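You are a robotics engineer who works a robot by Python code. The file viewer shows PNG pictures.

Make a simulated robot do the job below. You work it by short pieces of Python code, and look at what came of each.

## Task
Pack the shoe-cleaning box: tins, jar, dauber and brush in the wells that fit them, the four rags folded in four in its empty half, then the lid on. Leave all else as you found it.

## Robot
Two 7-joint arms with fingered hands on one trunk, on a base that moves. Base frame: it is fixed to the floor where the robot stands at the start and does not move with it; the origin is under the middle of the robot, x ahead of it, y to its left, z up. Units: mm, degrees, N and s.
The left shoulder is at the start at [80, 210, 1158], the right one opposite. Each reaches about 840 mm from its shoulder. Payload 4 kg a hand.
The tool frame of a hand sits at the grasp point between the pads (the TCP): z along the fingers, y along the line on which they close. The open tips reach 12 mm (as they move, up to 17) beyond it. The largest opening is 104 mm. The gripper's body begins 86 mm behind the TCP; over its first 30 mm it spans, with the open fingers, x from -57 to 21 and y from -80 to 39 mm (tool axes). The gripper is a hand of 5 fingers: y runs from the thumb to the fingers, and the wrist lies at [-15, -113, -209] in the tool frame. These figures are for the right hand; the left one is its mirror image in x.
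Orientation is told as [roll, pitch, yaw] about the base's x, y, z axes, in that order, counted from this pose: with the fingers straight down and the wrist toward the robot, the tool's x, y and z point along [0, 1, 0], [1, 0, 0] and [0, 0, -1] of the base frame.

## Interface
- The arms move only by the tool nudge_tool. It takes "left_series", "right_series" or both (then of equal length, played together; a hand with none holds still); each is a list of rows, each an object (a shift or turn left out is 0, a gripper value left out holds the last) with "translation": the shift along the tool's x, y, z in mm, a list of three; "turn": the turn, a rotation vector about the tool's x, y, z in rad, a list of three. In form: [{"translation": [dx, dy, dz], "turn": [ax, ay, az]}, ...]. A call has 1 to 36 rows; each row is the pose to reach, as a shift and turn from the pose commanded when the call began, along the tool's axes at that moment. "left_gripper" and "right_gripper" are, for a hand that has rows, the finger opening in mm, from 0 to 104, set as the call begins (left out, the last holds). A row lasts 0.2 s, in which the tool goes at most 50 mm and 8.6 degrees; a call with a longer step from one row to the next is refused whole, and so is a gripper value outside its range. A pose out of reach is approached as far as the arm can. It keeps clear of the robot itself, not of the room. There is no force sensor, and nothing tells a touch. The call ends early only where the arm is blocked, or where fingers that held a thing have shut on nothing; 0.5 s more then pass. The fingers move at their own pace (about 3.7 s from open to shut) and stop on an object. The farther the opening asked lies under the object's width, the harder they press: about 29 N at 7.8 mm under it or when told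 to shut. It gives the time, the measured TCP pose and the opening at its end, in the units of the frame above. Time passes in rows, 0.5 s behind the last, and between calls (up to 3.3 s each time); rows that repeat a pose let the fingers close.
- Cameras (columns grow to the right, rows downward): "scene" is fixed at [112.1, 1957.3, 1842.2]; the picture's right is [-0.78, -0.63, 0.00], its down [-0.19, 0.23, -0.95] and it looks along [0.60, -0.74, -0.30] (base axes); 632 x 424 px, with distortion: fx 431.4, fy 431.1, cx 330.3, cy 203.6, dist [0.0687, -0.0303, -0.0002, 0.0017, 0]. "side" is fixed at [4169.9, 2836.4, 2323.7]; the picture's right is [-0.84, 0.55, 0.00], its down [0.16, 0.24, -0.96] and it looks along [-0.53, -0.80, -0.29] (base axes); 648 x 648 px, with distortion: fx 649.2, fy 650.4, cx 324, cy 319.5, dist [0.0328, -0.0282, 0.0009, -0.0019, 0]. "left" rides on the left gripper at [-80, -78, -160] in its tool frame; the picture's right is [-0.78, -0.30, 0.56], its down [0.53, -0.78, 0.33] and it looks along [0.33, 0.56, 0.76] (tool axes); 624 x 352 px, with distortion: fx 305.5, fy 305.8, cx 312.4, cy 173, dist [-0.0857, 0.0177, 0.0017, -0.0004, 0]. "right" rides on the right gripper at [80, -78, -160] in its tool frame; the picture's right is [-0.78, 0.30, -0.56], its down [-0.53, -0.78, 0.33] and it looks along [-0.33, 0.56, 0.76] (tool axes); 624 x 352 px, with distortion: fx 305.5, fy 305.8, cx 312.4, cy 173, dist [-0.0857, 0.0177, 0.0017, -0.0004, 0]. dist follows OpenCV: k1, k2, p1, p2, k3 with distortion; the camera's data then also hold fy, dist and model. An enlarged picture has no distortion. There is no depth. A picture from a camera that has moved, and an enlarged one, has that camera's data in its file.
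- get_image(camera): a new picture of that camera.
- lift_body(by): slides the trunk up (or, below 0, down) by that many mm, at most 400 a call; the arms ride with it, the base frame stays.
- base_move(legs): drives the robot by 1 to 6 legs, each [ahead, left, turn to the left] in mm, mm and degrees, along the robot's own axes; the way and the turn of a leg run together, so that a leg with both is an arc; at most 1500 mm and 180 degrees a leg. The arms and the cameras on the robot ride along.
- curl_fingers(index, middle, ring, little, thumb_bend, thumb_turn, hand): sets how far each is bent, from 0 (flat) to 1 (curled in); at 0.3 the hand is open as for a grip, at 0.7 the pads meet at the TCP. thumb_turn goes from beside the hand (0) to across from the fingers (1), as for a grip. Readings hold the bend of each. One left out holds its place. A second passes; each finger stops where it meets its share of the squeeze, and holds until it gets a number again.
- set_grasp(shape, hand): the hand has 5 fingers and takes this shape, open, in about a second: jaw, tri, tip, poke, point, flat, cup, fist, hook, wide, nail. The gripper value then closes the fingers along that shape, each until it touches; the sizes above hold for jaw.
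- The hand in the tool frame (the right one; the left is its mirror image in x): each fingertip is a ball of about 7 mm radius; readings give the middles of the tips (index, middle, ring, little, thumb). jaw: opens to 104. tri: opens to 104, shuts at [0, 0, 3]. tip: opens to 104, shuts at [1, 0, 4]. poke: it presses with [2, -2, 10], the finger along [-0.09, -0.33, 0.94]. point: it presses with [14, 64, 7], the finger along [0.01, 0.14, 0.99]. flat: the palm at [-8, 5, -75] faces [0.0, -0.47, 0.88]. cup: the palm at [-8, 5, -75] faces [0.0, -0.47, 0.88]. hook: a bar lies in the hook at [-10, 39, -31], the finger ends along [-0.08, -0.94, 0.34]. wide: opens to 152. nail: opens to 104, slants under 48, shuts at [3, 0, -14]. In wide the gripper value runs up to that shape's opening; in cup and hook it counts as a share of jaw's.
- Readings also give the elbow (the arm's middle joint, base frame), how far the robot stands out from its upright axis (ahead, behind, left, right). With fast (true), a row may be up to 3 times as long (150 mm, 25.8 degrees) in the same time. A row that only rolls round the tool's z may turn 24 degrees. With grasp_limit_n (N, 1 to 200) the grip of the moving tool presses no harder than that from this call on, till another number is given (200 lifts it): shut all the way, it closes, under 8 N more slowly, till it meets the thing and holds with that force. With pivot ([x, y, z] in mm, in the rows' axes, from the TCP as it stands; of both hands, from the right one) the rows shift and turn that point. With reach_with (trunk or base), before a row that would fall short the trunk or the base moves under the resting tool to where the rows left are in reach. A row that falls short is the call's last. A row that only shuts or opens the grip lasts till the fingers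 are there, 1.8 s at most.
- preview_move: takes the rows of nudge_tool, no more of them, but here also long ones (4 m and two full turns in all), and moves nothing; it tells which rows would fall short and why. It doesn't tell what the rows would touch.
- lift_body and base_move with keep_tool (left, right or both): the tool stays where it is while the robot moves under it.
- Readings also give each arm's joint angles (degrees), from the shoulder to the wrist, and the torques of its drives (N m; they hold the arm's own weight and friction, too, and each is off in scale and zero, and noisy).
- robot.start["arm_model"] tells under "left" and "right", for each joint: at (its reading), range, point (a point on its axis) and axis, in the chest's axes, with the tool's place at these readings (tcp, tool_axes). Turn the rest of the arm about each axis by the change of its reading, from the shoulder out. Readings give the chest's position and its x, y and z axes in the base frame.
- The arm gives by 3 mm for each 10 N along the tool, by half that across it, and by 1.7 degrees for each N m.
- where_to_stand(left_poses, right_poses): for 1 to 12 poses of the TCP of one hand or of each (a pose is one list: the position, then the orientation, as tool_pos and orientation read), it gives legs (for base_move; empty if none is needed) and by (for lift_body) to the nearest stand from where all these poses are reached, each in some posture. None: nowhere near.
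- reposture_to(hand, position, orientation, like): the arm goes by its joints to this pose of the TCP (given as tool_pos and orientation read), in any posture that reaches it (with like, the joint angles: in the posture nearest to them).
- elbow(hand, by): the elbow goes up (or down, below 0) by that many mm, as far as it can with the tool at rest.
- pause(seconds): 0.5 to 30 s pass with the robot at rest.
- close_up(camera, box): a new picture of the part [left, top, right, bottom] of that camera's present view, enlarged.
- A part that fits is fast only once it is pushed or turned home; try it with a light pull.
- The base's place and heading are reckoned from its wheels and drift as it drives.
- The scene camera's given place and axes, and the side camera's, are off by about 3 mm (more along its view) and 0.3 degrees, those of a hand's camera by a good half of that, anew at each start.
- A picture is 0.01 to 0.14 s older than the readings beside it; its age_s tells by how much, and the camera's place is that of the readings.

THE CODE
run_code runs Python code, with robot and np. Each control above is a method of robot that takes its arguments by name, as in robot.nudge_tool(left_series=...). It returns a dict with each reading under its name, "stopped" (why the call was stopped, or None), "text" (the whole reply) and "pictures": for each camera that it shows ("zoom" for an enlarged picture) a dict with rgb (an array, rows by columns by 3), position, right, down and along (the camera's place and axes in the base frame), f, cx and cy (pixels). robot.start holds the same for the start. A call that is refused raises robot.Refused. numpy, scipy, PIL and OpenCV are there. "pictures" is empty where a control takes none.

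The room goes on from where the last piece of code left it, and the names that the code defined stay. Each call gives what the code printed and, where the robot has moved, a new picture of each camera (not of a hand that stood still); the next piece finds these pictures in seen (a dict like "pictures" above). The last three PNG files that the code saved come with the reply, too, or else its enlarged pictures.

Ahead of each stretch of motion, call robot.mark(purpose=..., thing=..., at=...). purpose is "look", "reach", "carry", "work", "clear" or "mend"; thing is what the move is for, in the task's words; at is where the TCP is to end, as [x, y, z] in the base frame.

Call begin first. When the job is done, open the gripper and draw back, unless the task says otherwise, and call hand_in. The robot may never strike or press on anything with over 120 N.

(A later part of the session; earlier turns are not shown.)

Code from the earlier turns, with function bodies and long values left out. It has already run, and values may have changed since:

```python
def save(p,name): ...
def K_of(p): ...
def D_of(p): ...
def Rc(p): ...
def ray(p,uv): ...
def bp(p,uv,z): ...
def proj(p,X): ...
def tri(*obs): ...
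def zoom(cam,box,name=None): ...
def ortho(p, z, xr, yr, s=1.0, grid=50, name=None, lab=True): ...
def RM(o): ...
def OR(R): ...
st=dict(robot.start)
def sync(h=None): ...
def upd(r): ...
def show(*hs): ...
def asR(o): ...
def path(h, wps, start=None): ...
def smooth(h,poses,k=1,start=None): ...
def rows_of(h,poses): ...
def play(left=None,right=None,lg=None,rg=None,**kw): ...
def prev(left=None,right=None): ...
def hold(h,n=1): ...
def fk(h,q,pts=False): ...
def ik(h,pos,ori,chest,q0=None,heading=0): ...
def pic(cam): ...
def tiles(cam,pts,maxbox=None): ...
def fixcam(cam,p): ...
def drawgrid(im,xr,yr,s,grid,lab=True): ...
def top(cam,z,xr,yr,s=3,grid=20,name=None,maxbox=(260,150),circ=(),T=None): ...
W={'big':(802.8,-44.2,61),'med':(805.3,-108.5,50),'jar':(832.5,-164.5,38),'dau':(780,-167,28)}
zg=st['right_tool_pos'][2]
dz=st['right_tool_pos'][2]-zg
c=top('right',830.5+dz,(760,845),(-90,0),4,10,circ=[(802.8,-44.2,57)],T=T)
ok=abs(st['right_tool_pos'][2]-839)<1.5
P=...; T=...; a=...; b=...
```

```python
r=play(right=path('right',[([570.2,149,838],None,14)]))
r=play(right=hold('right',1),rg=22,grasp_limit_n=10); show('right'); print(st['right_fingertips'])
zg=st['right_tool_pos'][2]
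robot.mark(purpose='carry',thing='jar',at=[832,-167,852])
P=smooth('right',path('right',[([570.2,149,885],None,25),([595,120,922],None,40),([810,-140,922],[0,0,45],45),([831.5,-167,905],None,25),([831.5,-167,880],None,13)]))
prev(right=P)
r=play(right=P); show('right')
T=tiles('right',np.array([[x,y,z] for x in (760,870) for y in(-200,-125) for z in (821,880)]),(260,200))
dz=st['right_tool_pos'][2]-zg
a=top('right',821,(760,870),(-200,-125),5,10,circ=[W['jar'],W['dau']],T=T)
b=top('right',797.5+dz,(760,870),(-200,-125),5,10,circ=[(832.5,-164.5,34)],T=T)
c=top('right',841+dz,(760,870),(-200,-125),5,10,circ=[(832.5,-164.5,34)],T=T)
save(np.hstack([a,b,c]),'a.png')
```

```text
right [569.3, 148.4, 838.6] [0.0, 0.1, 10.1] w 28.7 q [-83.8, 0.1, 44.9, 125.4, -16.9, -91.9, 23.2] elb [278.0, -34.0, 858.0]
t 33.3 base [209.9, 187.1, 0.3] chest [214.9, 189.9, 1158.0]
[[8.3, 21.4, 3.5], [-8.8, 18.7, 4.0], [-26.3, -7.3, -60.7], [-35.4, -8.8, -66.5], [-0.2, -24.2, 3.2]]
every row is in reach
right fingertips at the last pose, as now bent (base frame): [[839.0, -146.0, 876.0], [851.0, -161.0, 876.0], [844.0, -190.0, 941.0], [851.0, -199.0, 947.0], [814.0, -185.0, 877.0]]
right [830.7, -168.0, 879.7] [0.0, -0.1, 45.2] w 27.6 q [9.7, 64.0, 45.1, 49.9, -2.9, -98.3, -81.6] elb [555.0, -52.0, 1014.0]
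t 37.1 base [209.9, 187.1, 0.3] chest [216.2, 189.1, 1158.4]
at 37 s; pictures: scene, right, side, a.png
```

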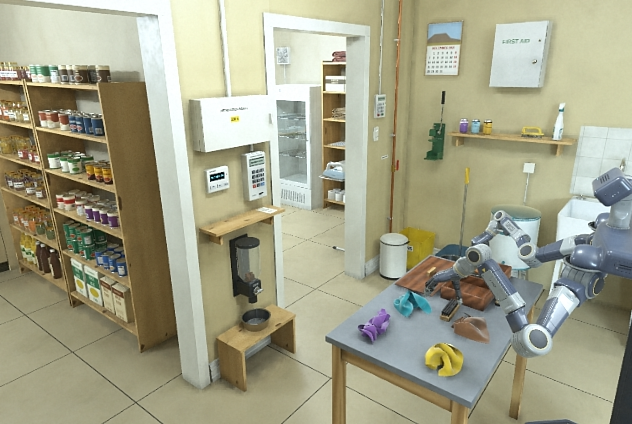

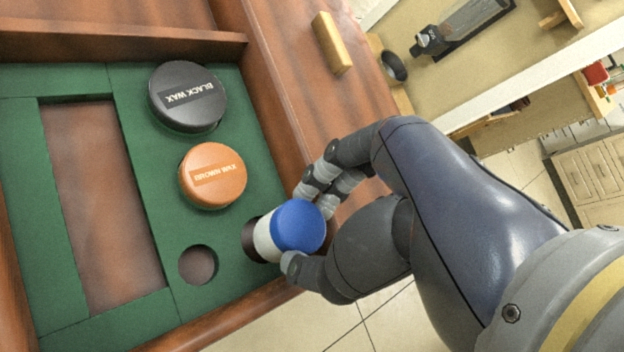

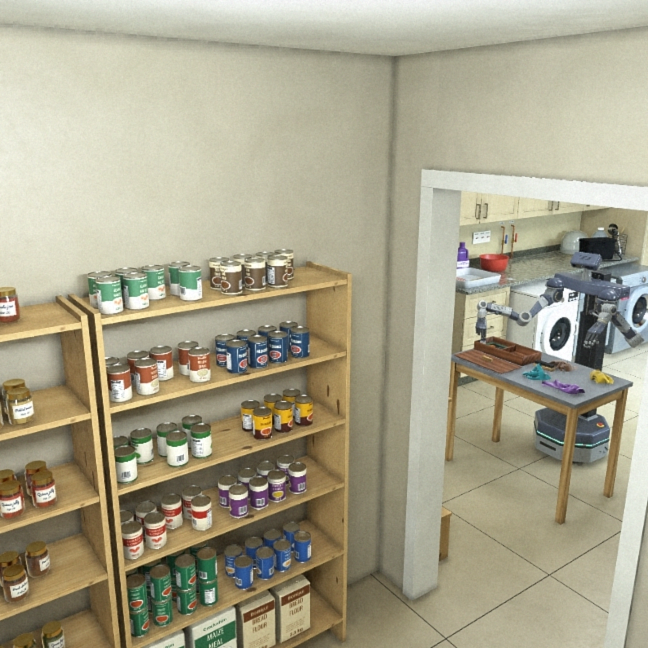

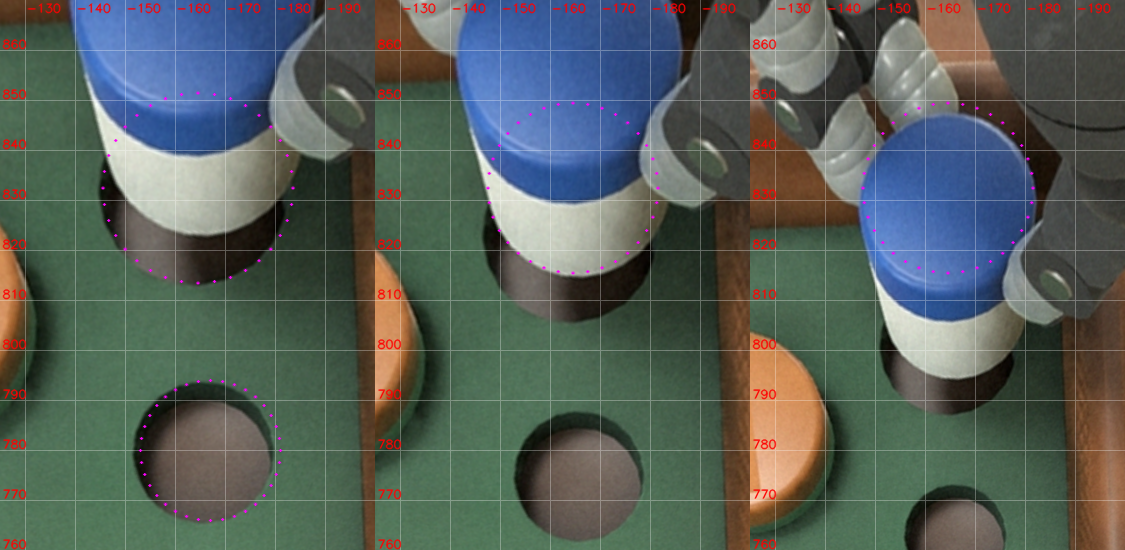

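```python
r=play(right=path('right',[([832.3,-166,865],None,8),([832.3,-166,852],None,6)])); show('right'); print(st['right_fingertips'])
zoom('right',[220,150,380,290],'b.png')
ok=abs(st['right_tool_pos'][2]-852)<1.5
if ok:
    robot.mark(purpose='clear',thing='jar',at=[832,-166,905])
    r=play(right=hold('right',1),rg=39); print(st['right_fingertips'])
    r=play(right=path('right',[([832,-166,862],None,10),([831,-165,905],None,22)]))
    zoom('right',[200,150,380,310],'c.png')
```

```text
right off by 9.7 [ 0.6 -0.8  9.6]
right [832.9, -166.8, 861.6] [-0.6, -1.1, 45.2] w 27.7 q [10.1, 62.3, 45.5, 48.3, -1.4, -95.1, -83.1] elb [551.0, -52.0, 1007.0]
t 38.4 base [209.9, 187.1, 0.3] chest [213.4, 190.2, 1158.7]
[[8.2, 20.5, 4.1], [-7.3, 16.7, 2.6], [-25.3, -3.7, -65.2], [-37.3, -5.9, -70.7], [-0.2, -24.2, 3.2]]
at 38 s; pictures: scene, right, side, b.png
```

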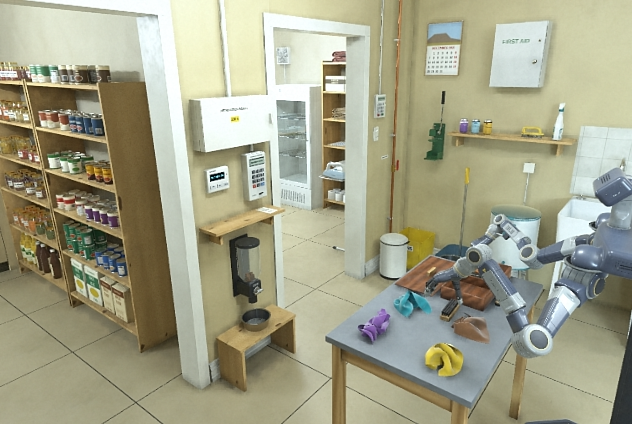

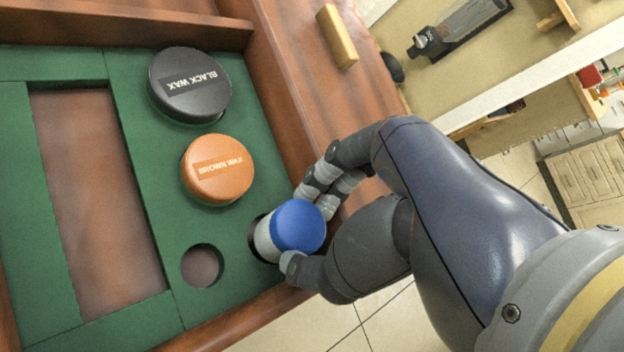

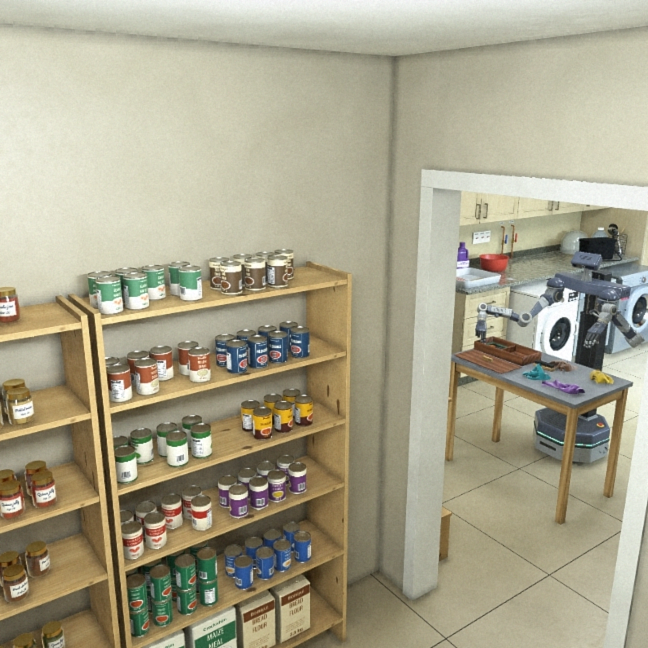

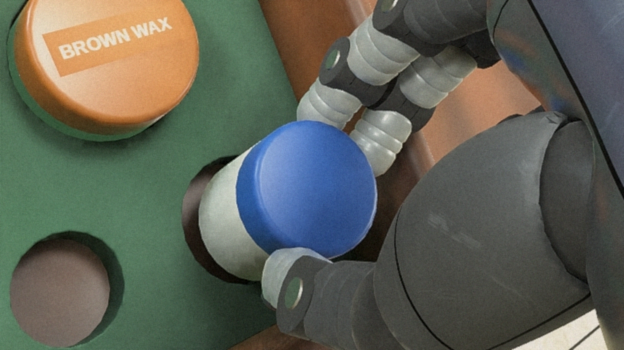

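```python
T=tiles('right',np.array([[x,y,z] for x in (760,890) for y in(-210,-125) for z in (821,860)]),(200,150))
dz=st['right_tool_pos'][2]-zg
a=top('right',821,(760,890),(-210,-125),5,10,circ=[W['jar'],W['dau']],T=T)
b=top('right',857,(760,890),(-210,-125),5,10,circ=[(832.5,-164.5,34)],T=T)
c=top('right',841+dz,(760,890),(-210,-125),5,10,circ=[(832.5,-164.5,34)],T=T)
save(np.hstack([a,b,c]),'a.png')
zoom('side',[465,300,535,365],'b.png'); zoom('scene',[455,225,525,290],'c.png'); print(st['right_joint torques'])
```

```text
[-0.2, 8.15, -0.96, 0.66, -0.88, 0.39, -0.06]
at 38 s; pictures: a.png, b.png, c.png
```

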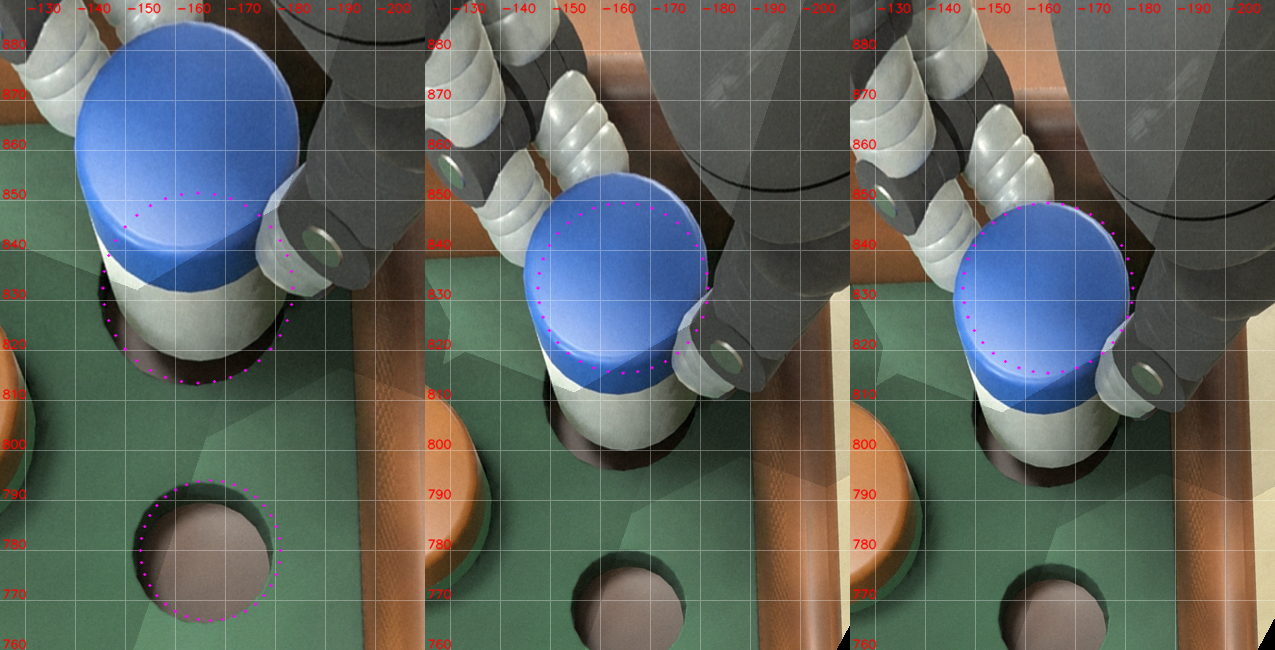

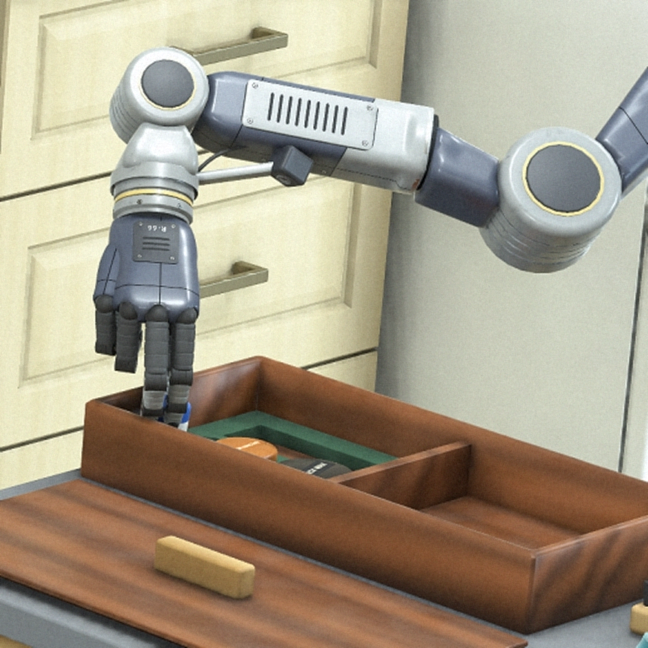

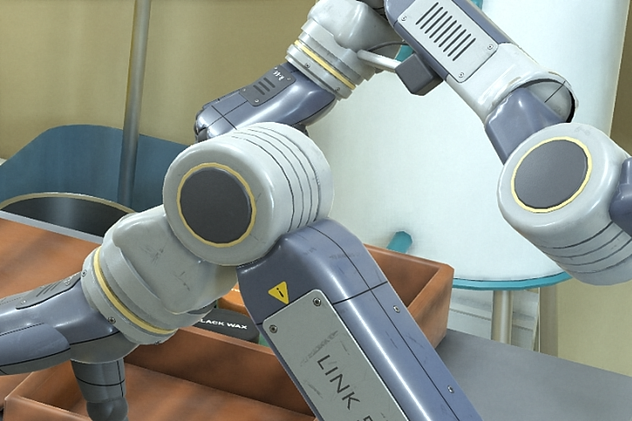

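```python
robot.mark(purpose='mend',thing='jar',at=[830,-165,852])
r=play(right=path('right',[([831.5,-165.6,863.5],None,12),([830.2,-165.0,863.5],None,8),([830.2,-165.0,857],None,3.5)])); show('right'); print(st['right_fingertips'])
T=tiles('right',np.array([[x,y,z] for x in (800,890) for y in(-200,-125) for z in (821,860)]),(200,150))
dz=st['right_tool_pos'][2]-zg
a=top('right',821,(800,890),(-200,-125),5,10,circ=[W['jar']],T=T)
c=top('right',841+dz,(800,890),(-200,-125),5,10,circ=[(832.3,-163.7,34)],T=T)
save(np.hstack([a,c]),'a.png')
```

```text
right [829.0, -166.0, 859.9] [-0.1, -0.3, 45.2] w 26.4 q [9.6, 61.8, 45.1, 49.5, -1.7, -96.2, -82.6] elb [550.0, -50.0, 1004.0]
t 39.5 base [209.9, 187.1, 0.3] chest [215.2, 189.4, 1158.5]
[[8.2, 20.5, 4.1], [-6.9, 16.9, 2.3], [-25.3, -3.7, -65.2], [-37.3, -5.9, -70.7], [0.7, -24.0, 3.7]]
at 39 s; pictures: scene, right, side, a.png
```

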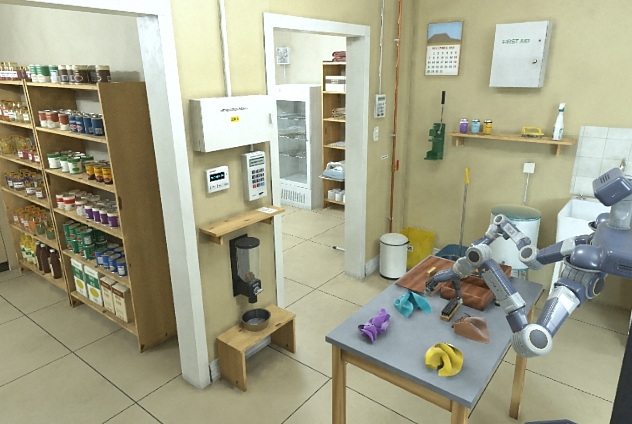

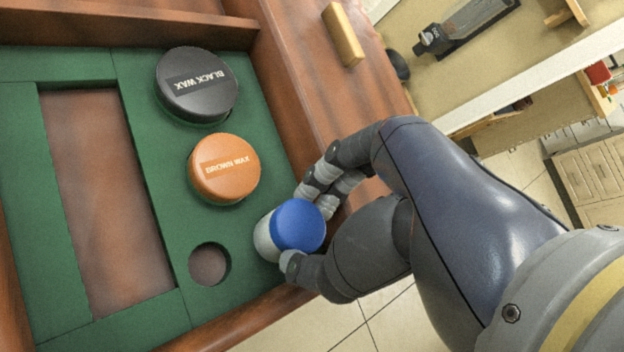

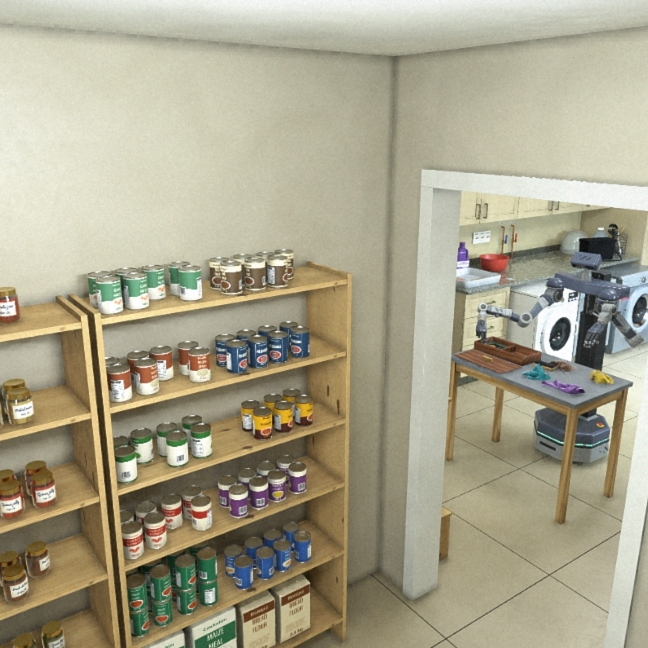

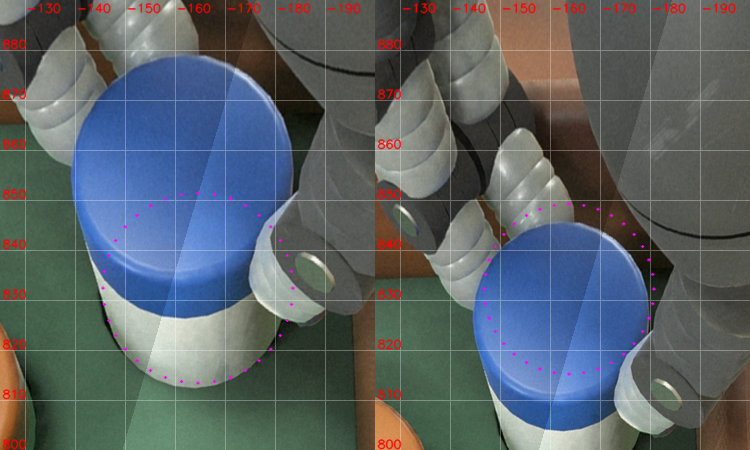

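```python
r=play(right=path('right',[([831.0,-165.0,860.8],None,12),([832.3,-165.2,860.5],None,8),([832.3,-165.2,856],None,2.5)])); show('right'); print(st['right_fingertips'])
T=tiles('right',np.array([[x,y,z] for x in (800,890) for y in(-200,-125) for z in (821,860)]),(200,150))
dz=st['right_tool_pos'][2]-zg
a=top('right',821,(800,890),(-200,-125),5,10,circ=[W['jar']],T=T)
c=top('right',842+dz,(800,890),(-200,-125),5,10,circ=[(832.3,-163.7,34)],T=T)
save(np.hstack([a,c]),'a.png')
```

```text
right off by 4.8 [-2.  -0.7  4.3]
right [830.3, -165.9, 860.3] [-0.1, -0.5, 45.4] w 25.3 q [9.9, 62.1, 45.0, 48.6, -1.5, -95.8, -82.6] elb [550.0, -52.0, 1006.0]
t 40.5 base [209.8, 187.1, 0.3] chest [214.2, 189.5, 1158.5]
[[8.2, 20.5, 4.1], [-6.9, 16.9, 2.3], [-25.3, -3.7, -65.2], [-37.3, -5.9, -70.7], [-0.2, -23.8, 3.1]]
at 41 s; pictures: scene, side, a.png
```

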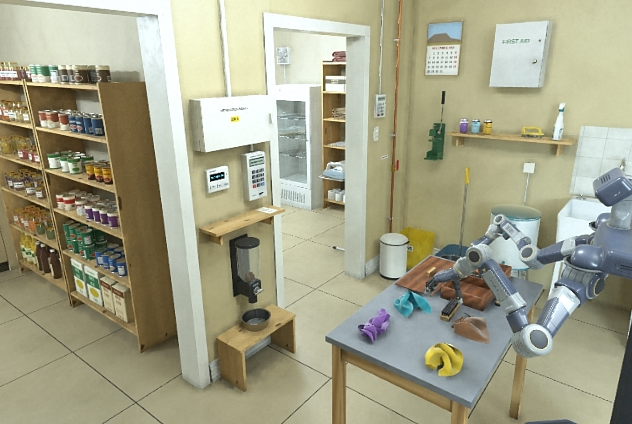

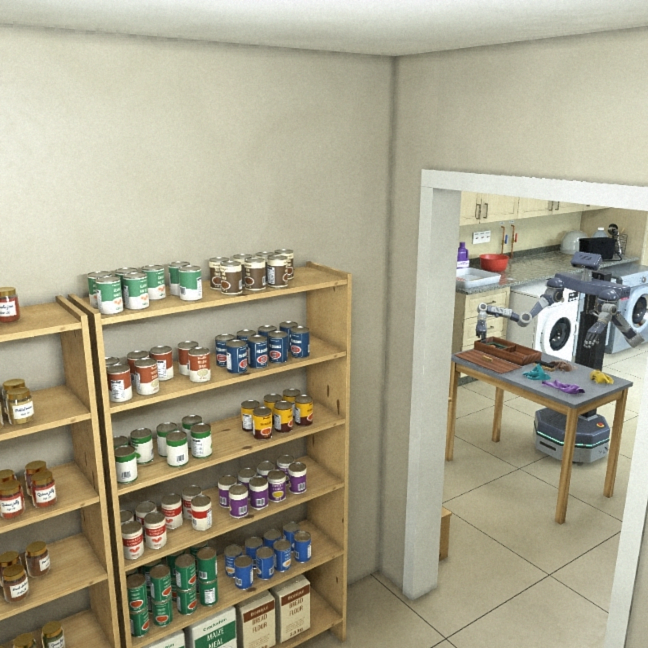

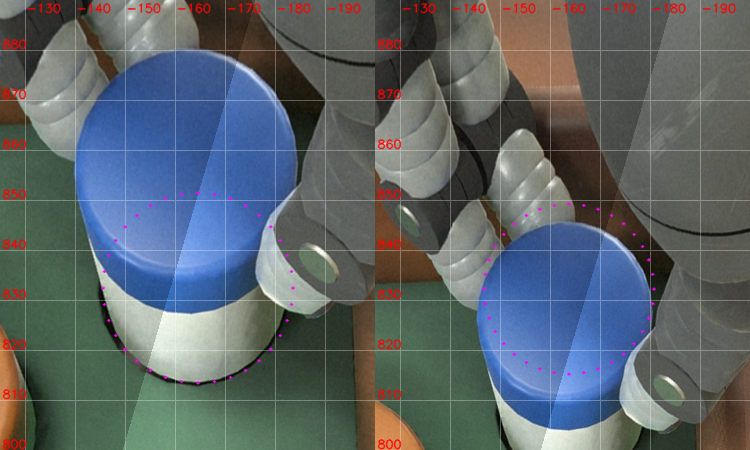

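```python
zoom('right',[240,195,340,295],'a.png'); zoom('right',[280,140,380,240],'b.png'); zoom('side',[470,315,510,355],'c.png')
print(st['right_joint torques'])
```

```text
[-0.7, 13.67, -1.33, 2.5, 0.59, 1.23, -0.03]
at 41 s; pictures: a.png, b.png, c.png
```

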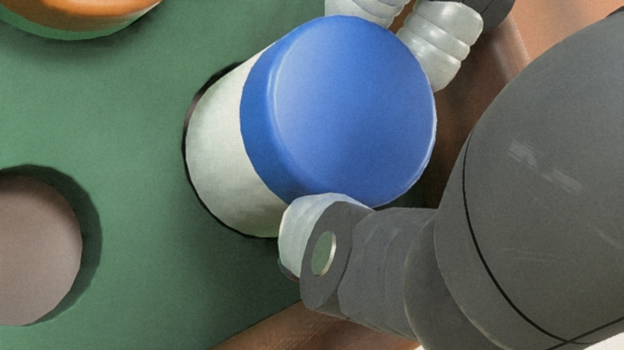

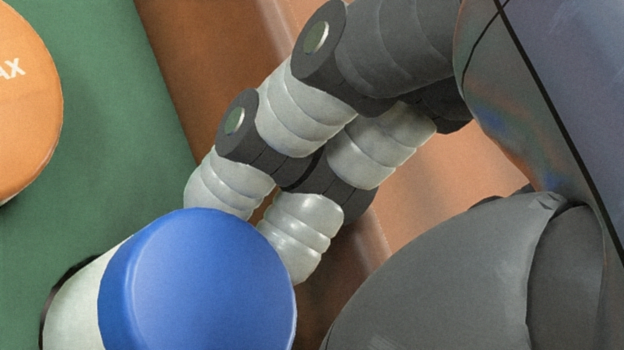

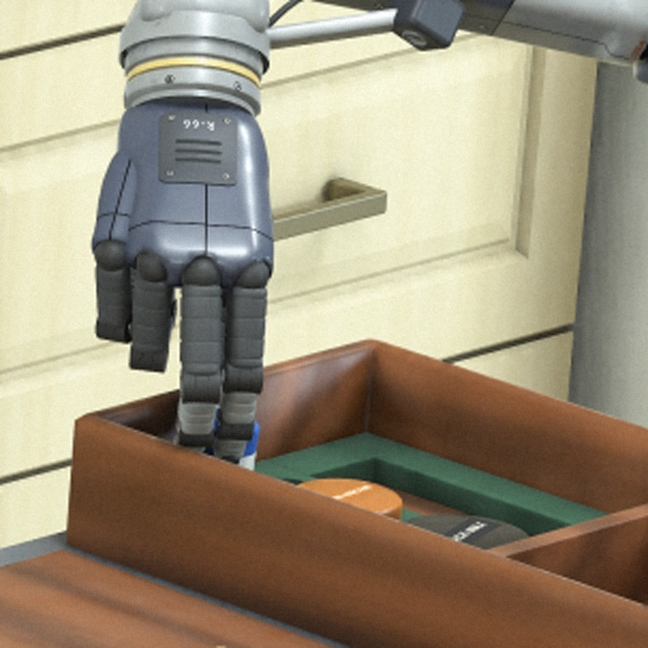

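```python
P=path('right',[([832.0,-165.2,859.5],[0,0,51],12),([832.0,-165.4,858],[0,0,62],8),([832.0,-165.4,852],None,3)])
prev(right=P)
r=play(right=P); show('right'); print(st['right_fingertips'])
zoom('right',[230,150,380,295],'a.png');
```

```text
every row is in reach
right fingertips at the last pose, as now bent (base frame): [[834.0, -145.0, 848.0], [846.0, -155.0, 849.0], [852.0, -181.0, 917.0], [862.0, -188.0, 923.0], [820.0, -187.0, 849.0]]
right [831.8, -165.2, 853.9] [-0.1, 0.2, 62.0] w 24.9 q [16.1, 67.6, 41.0, 33.1, -0.5, -98.1, -95.2] elb [558.0, -83.0, 1030.0]
t 41.9 base [209.9, 187.2, 0.3] chest [216.0, 189.8, 1158.4]
[[8.1, 21.7, 4.9], [-8.4, 18.3, 3.3], [-25.3, -3.7, -65.2], [-37.3, -5.9, -70.7], [-1.2, -22.7, 3.1]]
at 42 s; pictures: scene, right, side, a.png
```

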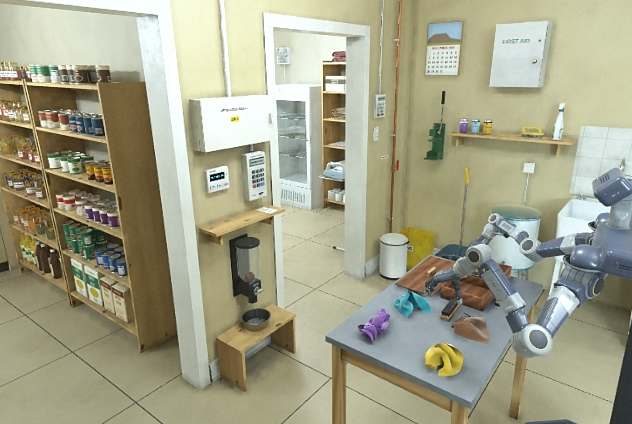

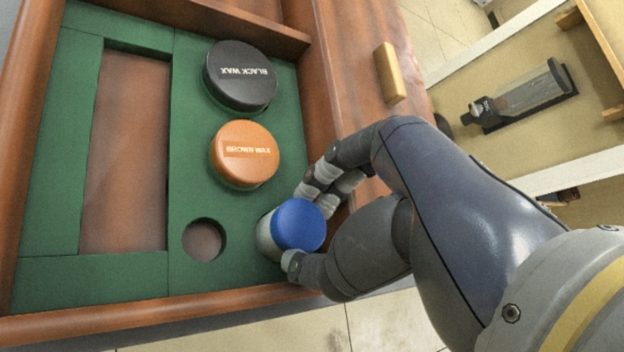

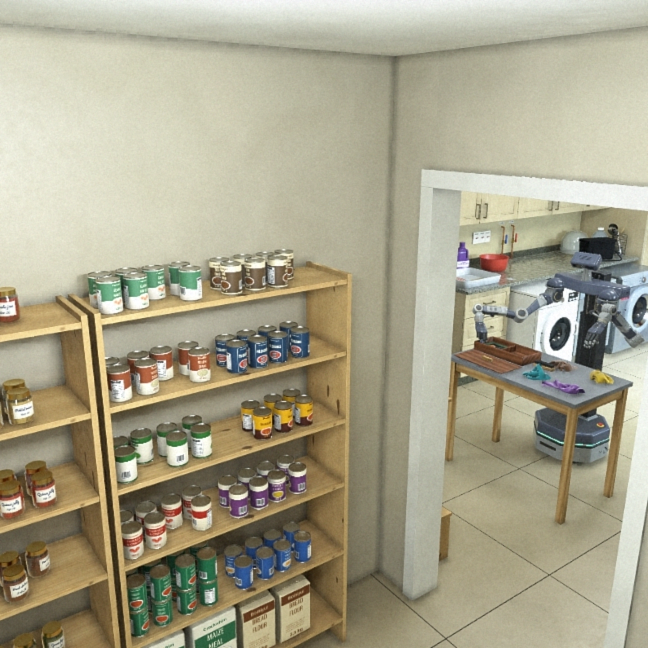

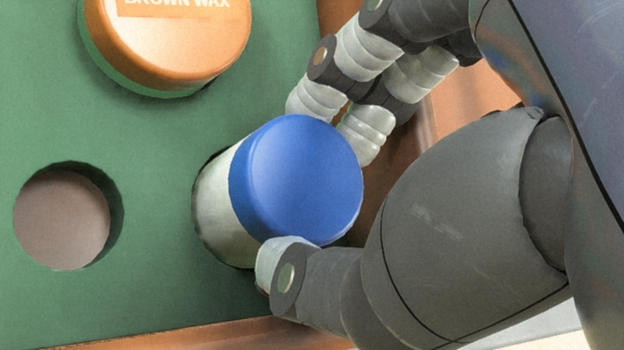

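```python
robot.mark(purpose='clear',thing='jar',at=[830,-164,905])
r=play(right=path('right',[([831.5,-164.5,855],None,12)]),rg=38); print(st['right_fingertips'])
r=play(right=path('right',[([831,-164,866],None,11),([829,-162,903],None,20)]))
robot.mark(purpose='reach',thing='dauber',at=[636,104,838])
P=smooth('right',path('right',[([805,-135,912],None,40),([650,85,912],[0,0,78],45),([636,104,895],None,25),([636,104,875],None,20)]))
prev(right=P)
r=play(right=P); show('right')
T=tiles('right',np.array([[x,y,z] for x in (605,680) for y in(75,140) for z in (797,843)]),(260,200))
a=top('right',842,(605,680),(75,140),6,10,circ=[(635.2,106.8,15)],T=T)
b=top('right',797.5,(605,680),(75,140),6,10,circ=[(635.2,106.8,24)],T=T)
save(np.hstack([a,b]),'a.png')
zoom('scene',[455,245,525,295],'b.png');
```

```text
[[8.9, 23.9, 5.2], [-7.5, 21.6, 4.1], [-25.3, -3.7, -65.2], [-37.3, -5.9, -70.7], [0.4, -23.1, 2.5]]
every row is in reach
right fingertips at the last pose, as now bent (base frame): [[633.0, 130.0, 871.0], [649.0, 128.0, 871.0], [658.0, 91.0, 931.0], [669.0, 88.0, 937.0], [629.0, 77.0, 872.0]]
right [635.0, 103.6, 875.6] [-0.2, 0.1, 78.1] w 40.1 q [-52.3, 90.7, 106.5, 104.0, -58.7, -98.4, -132.1] elb [461.0, 228.0, 1168.0]
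t 47.5 base [209.9, 187.1, 0.3] chest [215.6, 190.4, 1158.8]
at 48 s; pictures: scene, right, side, a.png, b.png
```

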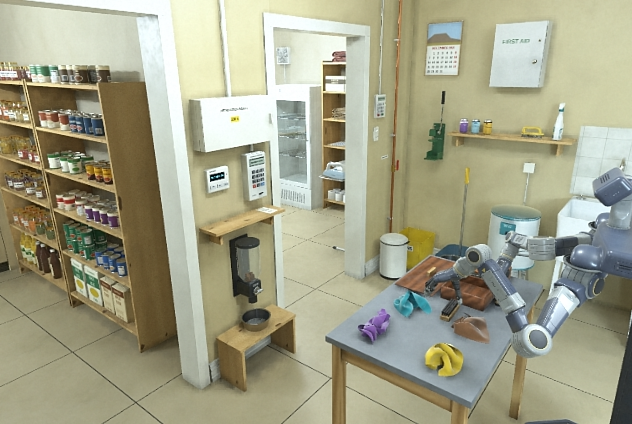

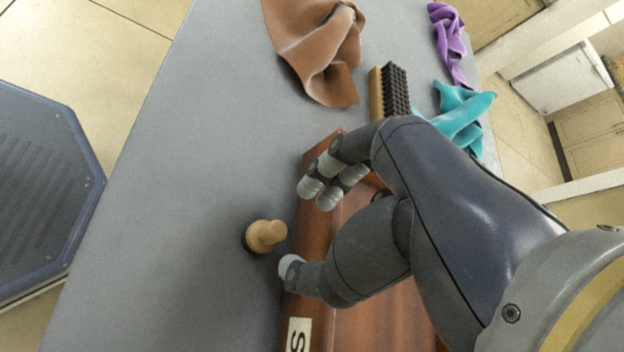

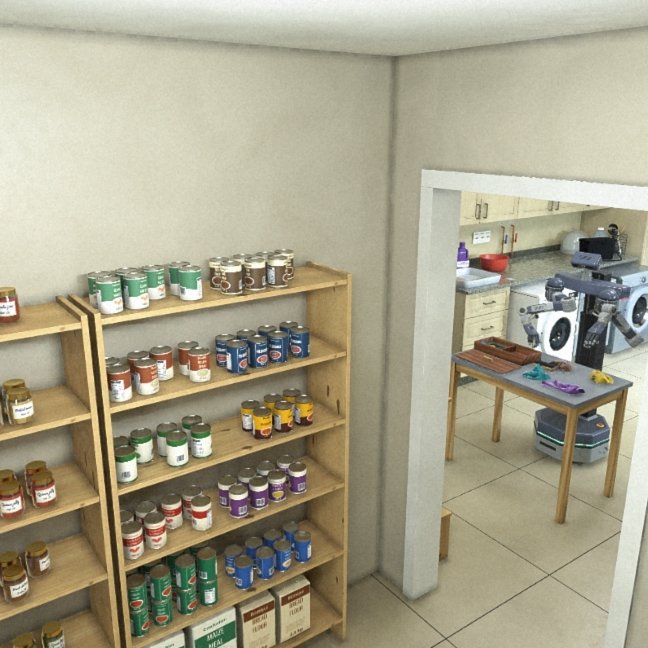

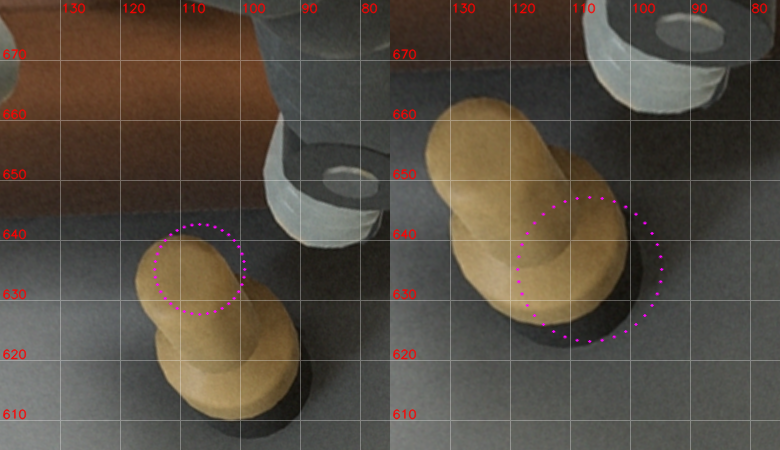

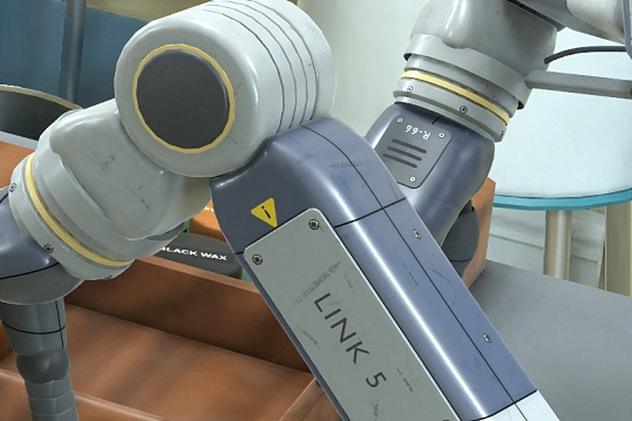

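```python
r=play(right=path('right',[([635,106,837],None,14)]))
r=play(right=hold('right',1),rg=4,grasp_limit_n=8); show('right'); print(st['right_fingertips'])
zg=st['right_tool_pos'][2]
zoom('right',[240,160,380,290],'b.png')
robot.mark(purpose='carry',thing='dauber',at=[781,-170,849])
P=smooth('right',path('right',[([635,106,885],None,25),([650,75,922],None,40),([765,-140,922],[0,0,55],45),([780,-170,905],None,25),([780,-170,876],None,13)]))
prev(right=P)
r=play(right=P); show('right')
T=tiles('right',np.array([[x,y,z] for x in (750,810) for y in(-200,-135) for z in (821,880)]),(260,200))
dz=st['right_tool_pos'][2]-zg
a=top('right',821,(750,810),(-200,-135),6,10,circ=[W['dau']],T=T)
b=top('right',797.5+dz,(750,810),(-200,-135),6,10,circ=[(780,-167,24)],T=T)
c=top('right',842+dz,(750,810),(-200,-135),6,10,circ=[(780,-167,15)],T=T)
save(np.hstack([a,b,c]),'a.png')
```

```text
right [634.2, 105.1, 837.5] [-0.2, 0.1, 78.0] w 9.3 q [-51.5, 87.6, 111.4, 102.1, -55.2, -94.9, -134.3] elb [465.0, 225.0, 1150.0]
t 50.7 base [209.9, 187.1, 0.3] chest [215.6, 190.3, 1154.6]
[[8.7, 12.6, 3.1], [-9.1, 7.0, 2.5], [-25.2, -6.5, -61.3], [-36.2, -7.1, -65.8], [0.8, -12.9, 2.1]]
every row is in reach
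right fingertips at the last pose, as now bent (base frame): [[779.0, -155.0, 872.0], [791.0, -170.0, 873.0], [796.0, -191.0, 937.0], [805.0, -197.0, 942.0], [772.0, -181.0, 874.0]]
right [779.6, -171.4, 875.9] [0.2, 0.1, 55.1] w 8.6 q [2.1, 88.8, 104.8, 58.1, -63.6, -93.7, -117.4] elb [594.0, -13.0, 1157.0]
t 54.1 base [209.9, 187.1, 0.3] chest [216.3, 189.1, 1158.3]
at 54 s; pictures: scene, right, side, b.png, a.png
```

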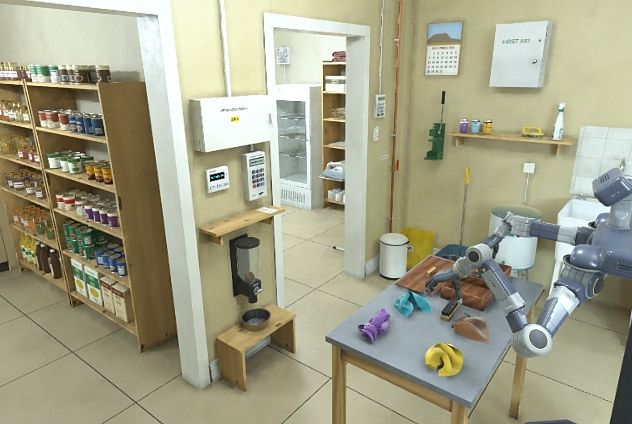

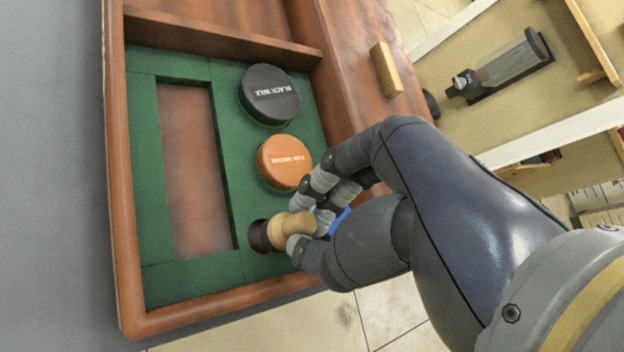

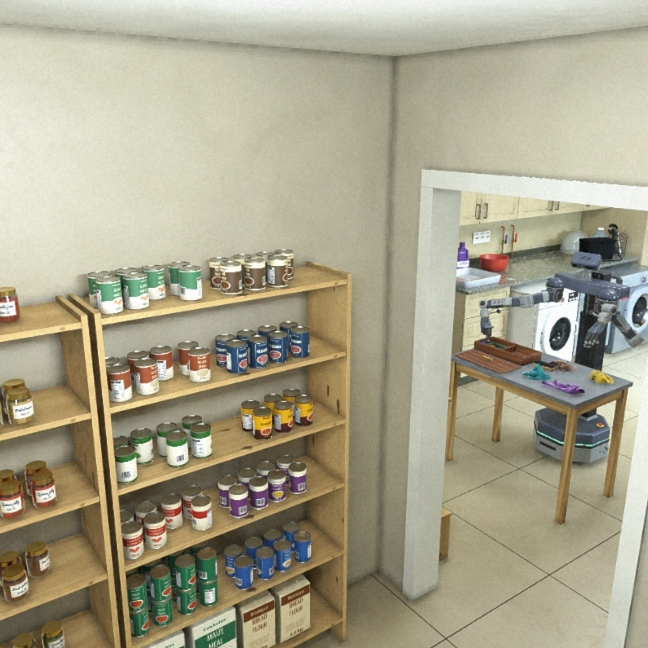

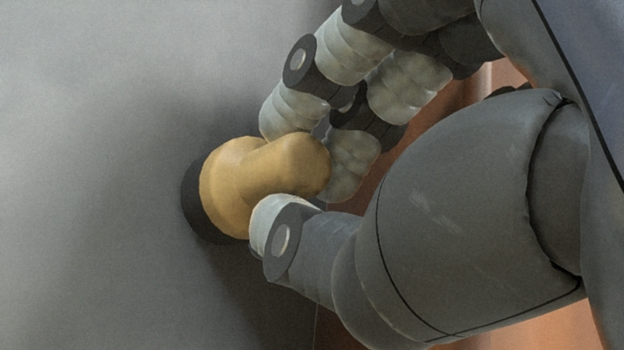

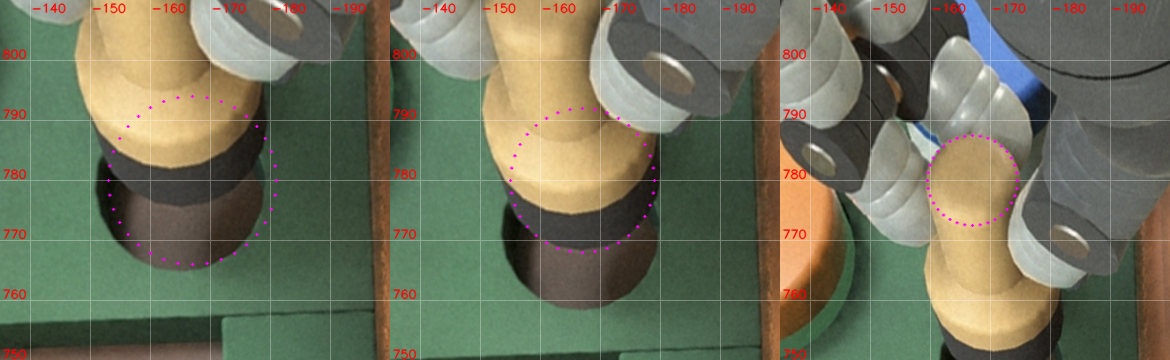

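```python
r=play(right=path('right',[([778.6,-168.2,864],None,7),([778.6,-168.4,849.5],None,5)])); show('right'); print(st['right_fingertips'])
zoom('right',[230,160,370,290],'a.png');
```

```text
right [777.8, -169.8, 849.6] [0.2, 0.0, 55.1] w 8.6 q [2.2, 85.7, 105.6, 57.4, -61.6, -91.8, -118.6] elb [593.0, -13.0, 1141.0]
t 55.6 base [209.9, 187.1, 0.3] chest [216.2, 189.1, 1158.3]
[[9.0, 12.5, 4.0], [-8.4, 6.2, 2.5], [-24.8, -4.6, -65.1], [-37.1, -5.7, -69.6], [0.8, -12.9, 2.1]]
at 56 s; pictures: scene, right, side, a.png
```

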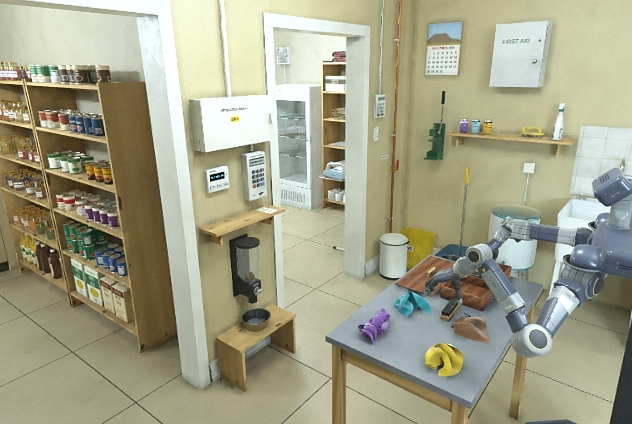

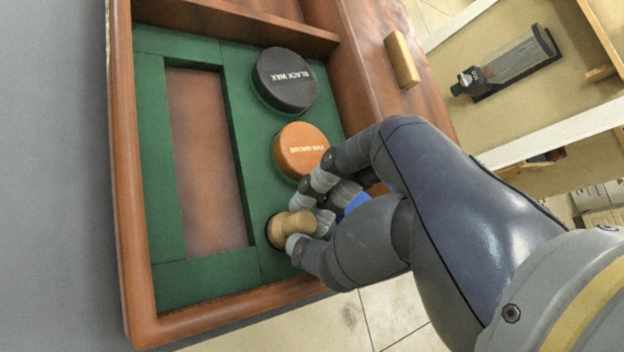

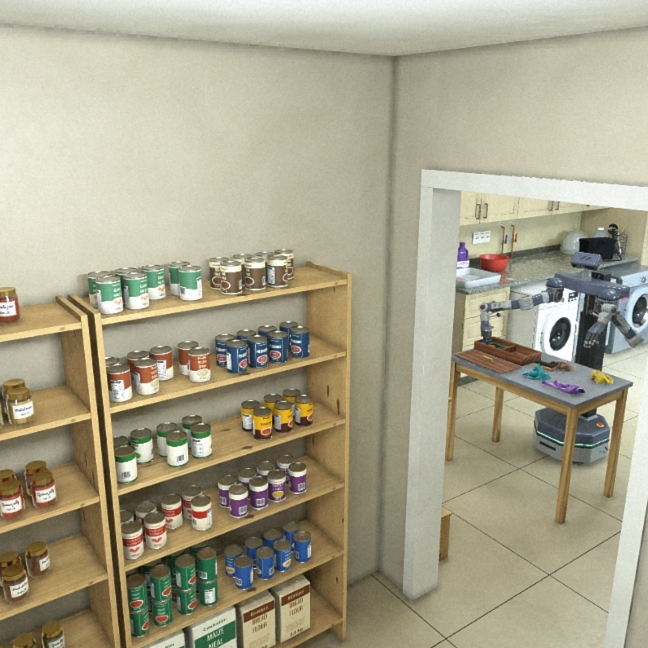

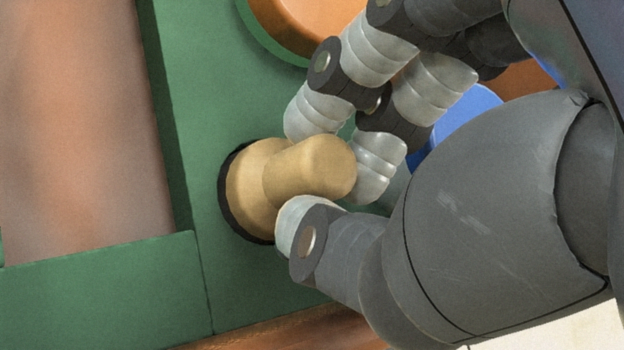

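```python
robot.mark(purpose='clear',thing='dauber',at=[779,-168,900])
r=play(right=hold('right',1),rg=27)
r=play(right=path('right',[([778.6,-168.4,866],None,9),([778,-166,902],None,20)]))
robot.mark(purpose='reach',thing='brush',at=[767,312,832])
P=smooth('right',path('right',[([776,-130,912],None,40),([767,285,912],[0,0,5],45),([767,312,895],None,25),([767,312,875],None,20)]))
prev(right=P)
r=play(right=P,rg=64); show('right')
T=tiles('right',np.array([[x,y,z] for x in (735,805) for y in(235,395) for z in (797,838)]),(260,200))
a=top('right',836.5,(730,810),(235,395),6,10,T=T)
b=top('right',797.5,(730,810),(235,395),6,10,T=T)
save(np.vstack([a,b]),'a.png')
```

```text
every row is in reach
right fingertips at the last pose, as now bent (base frame): [[785.0, 321.0, 872.0], [787.0, 304.0, 872.0], [761.0, 286.0, 931.0], [761.0, 274.0, 938.0], [744.0, 309.0, 872.0]]
right [765.8, 311.4, 875.2] [0.1, 0.3, 5.1] w 66.7 q [-74.3, 81.6, 93.2, 67.3, -84.3, -47.0, 1.9] elb [354.0, 270.0, 1116.0]
t 61.7 base [209.9, 187.1, 0.3] chest [215.5, 191.0, 1158.8]
at 62 s; pictures: scene, right, side, a.png
```

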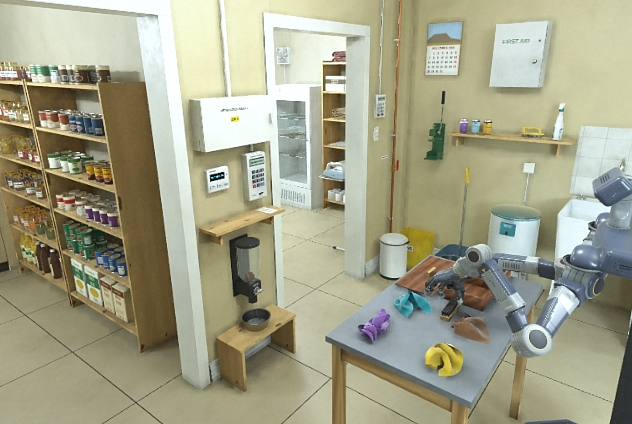

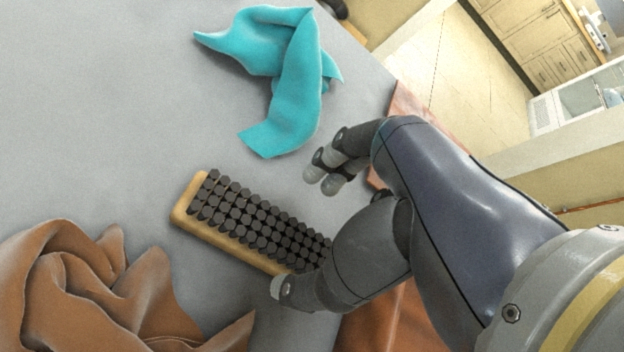

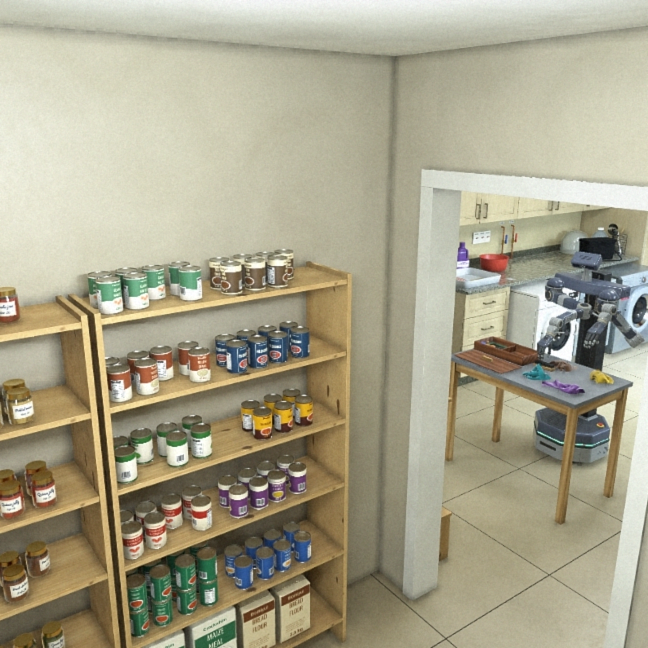

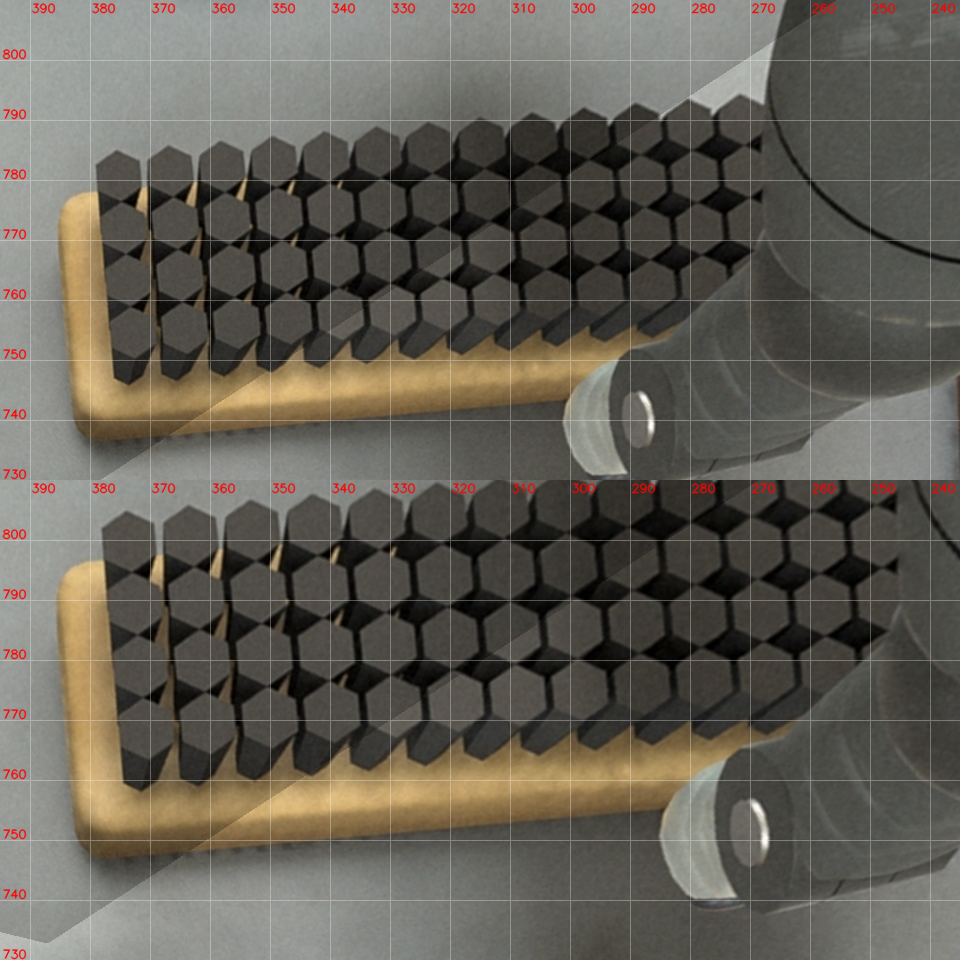

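```python
r=play(right=path('right',[([770.8,312.6,831],[0,0,4.9],15)]))
r=play(right=hold('right',1),rg=22,grasp_limit_n=14); show('right'); print(st['right_fingertips'])
zg=st['right_tool_pos'][2]
top('right',836.5,(730,810),(235,395),6,10,name='b.png')
robot.mark(purpose='carry',thing='brush',at=[731,-104,843])
P=smooth('right',path('right',[([770.8,312.6,880],None,25),([768,290,915],None,35),([733,-75,915],[0,0,2],45),([731.5,-104,900],None,25),([731.5,-104,868],None,14)]))
prev(right=P)
r=play(right=P); show('right')
T=tiles('right',np.array([[x,y,z] for x in (695,770) for y in(-185,-20) for z in (821,875)]),(260,200))
dz=st['right_tool_pos'][2]-zg
a=top('right',821,(695,770),(-185,-20),6,10,T=T)
b=top('right',797.5+dz,(695,770),(-185,-20),6,10,T=T)
c=top('right',836.5+dz,(695,770),(-185,-20),6,10,T=T)
save(np.vstack([a,b,c]),'a.png')
```

```text
right [770.0, 312.1, 832.3] [0.1, 0.1, 5.1] w 31.0 q [-72.7, 77.1, 95.3, 63.6, -82.8, -42.7, 3.8] elb [360.9, 264.0, 1093.0]
t 64.0 base [209.9, 187.1, 0.3] chest [215.3, 190.9, 1158.2]
[[9.2, 19.2, 3.2], [-8.3, 20.1, 3.9], [-25.0, -6.9, -59.2], [-35.9, -7.9, -64.8], [-0.6, -25.7, 2.3]]
every row is in reach
right fingertips at the last pose, as now bent (base frame): [[749.0, -95.0, 864.0], [751.0, -112.0, 864.0], [724.0, -130.0, 927.0], [724.0, -141.0, 933.0], [705.0, -106.0, 865.0]]
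right [730.9, -104.9, 868.4] [-0.1, 0.2, 1.9] w 28.3 q [-33.6, 83.2, 101.3, 101.7, -43.9, -71.2, -80.8] elb [531.0, 160.0, 1126.0]
t 68.0 base [209.9, 187.1, 0.3] chest [216.0, 189.7, 1157.3]
at 68 s; pictures: scene, right, side, b.png, a.png
```

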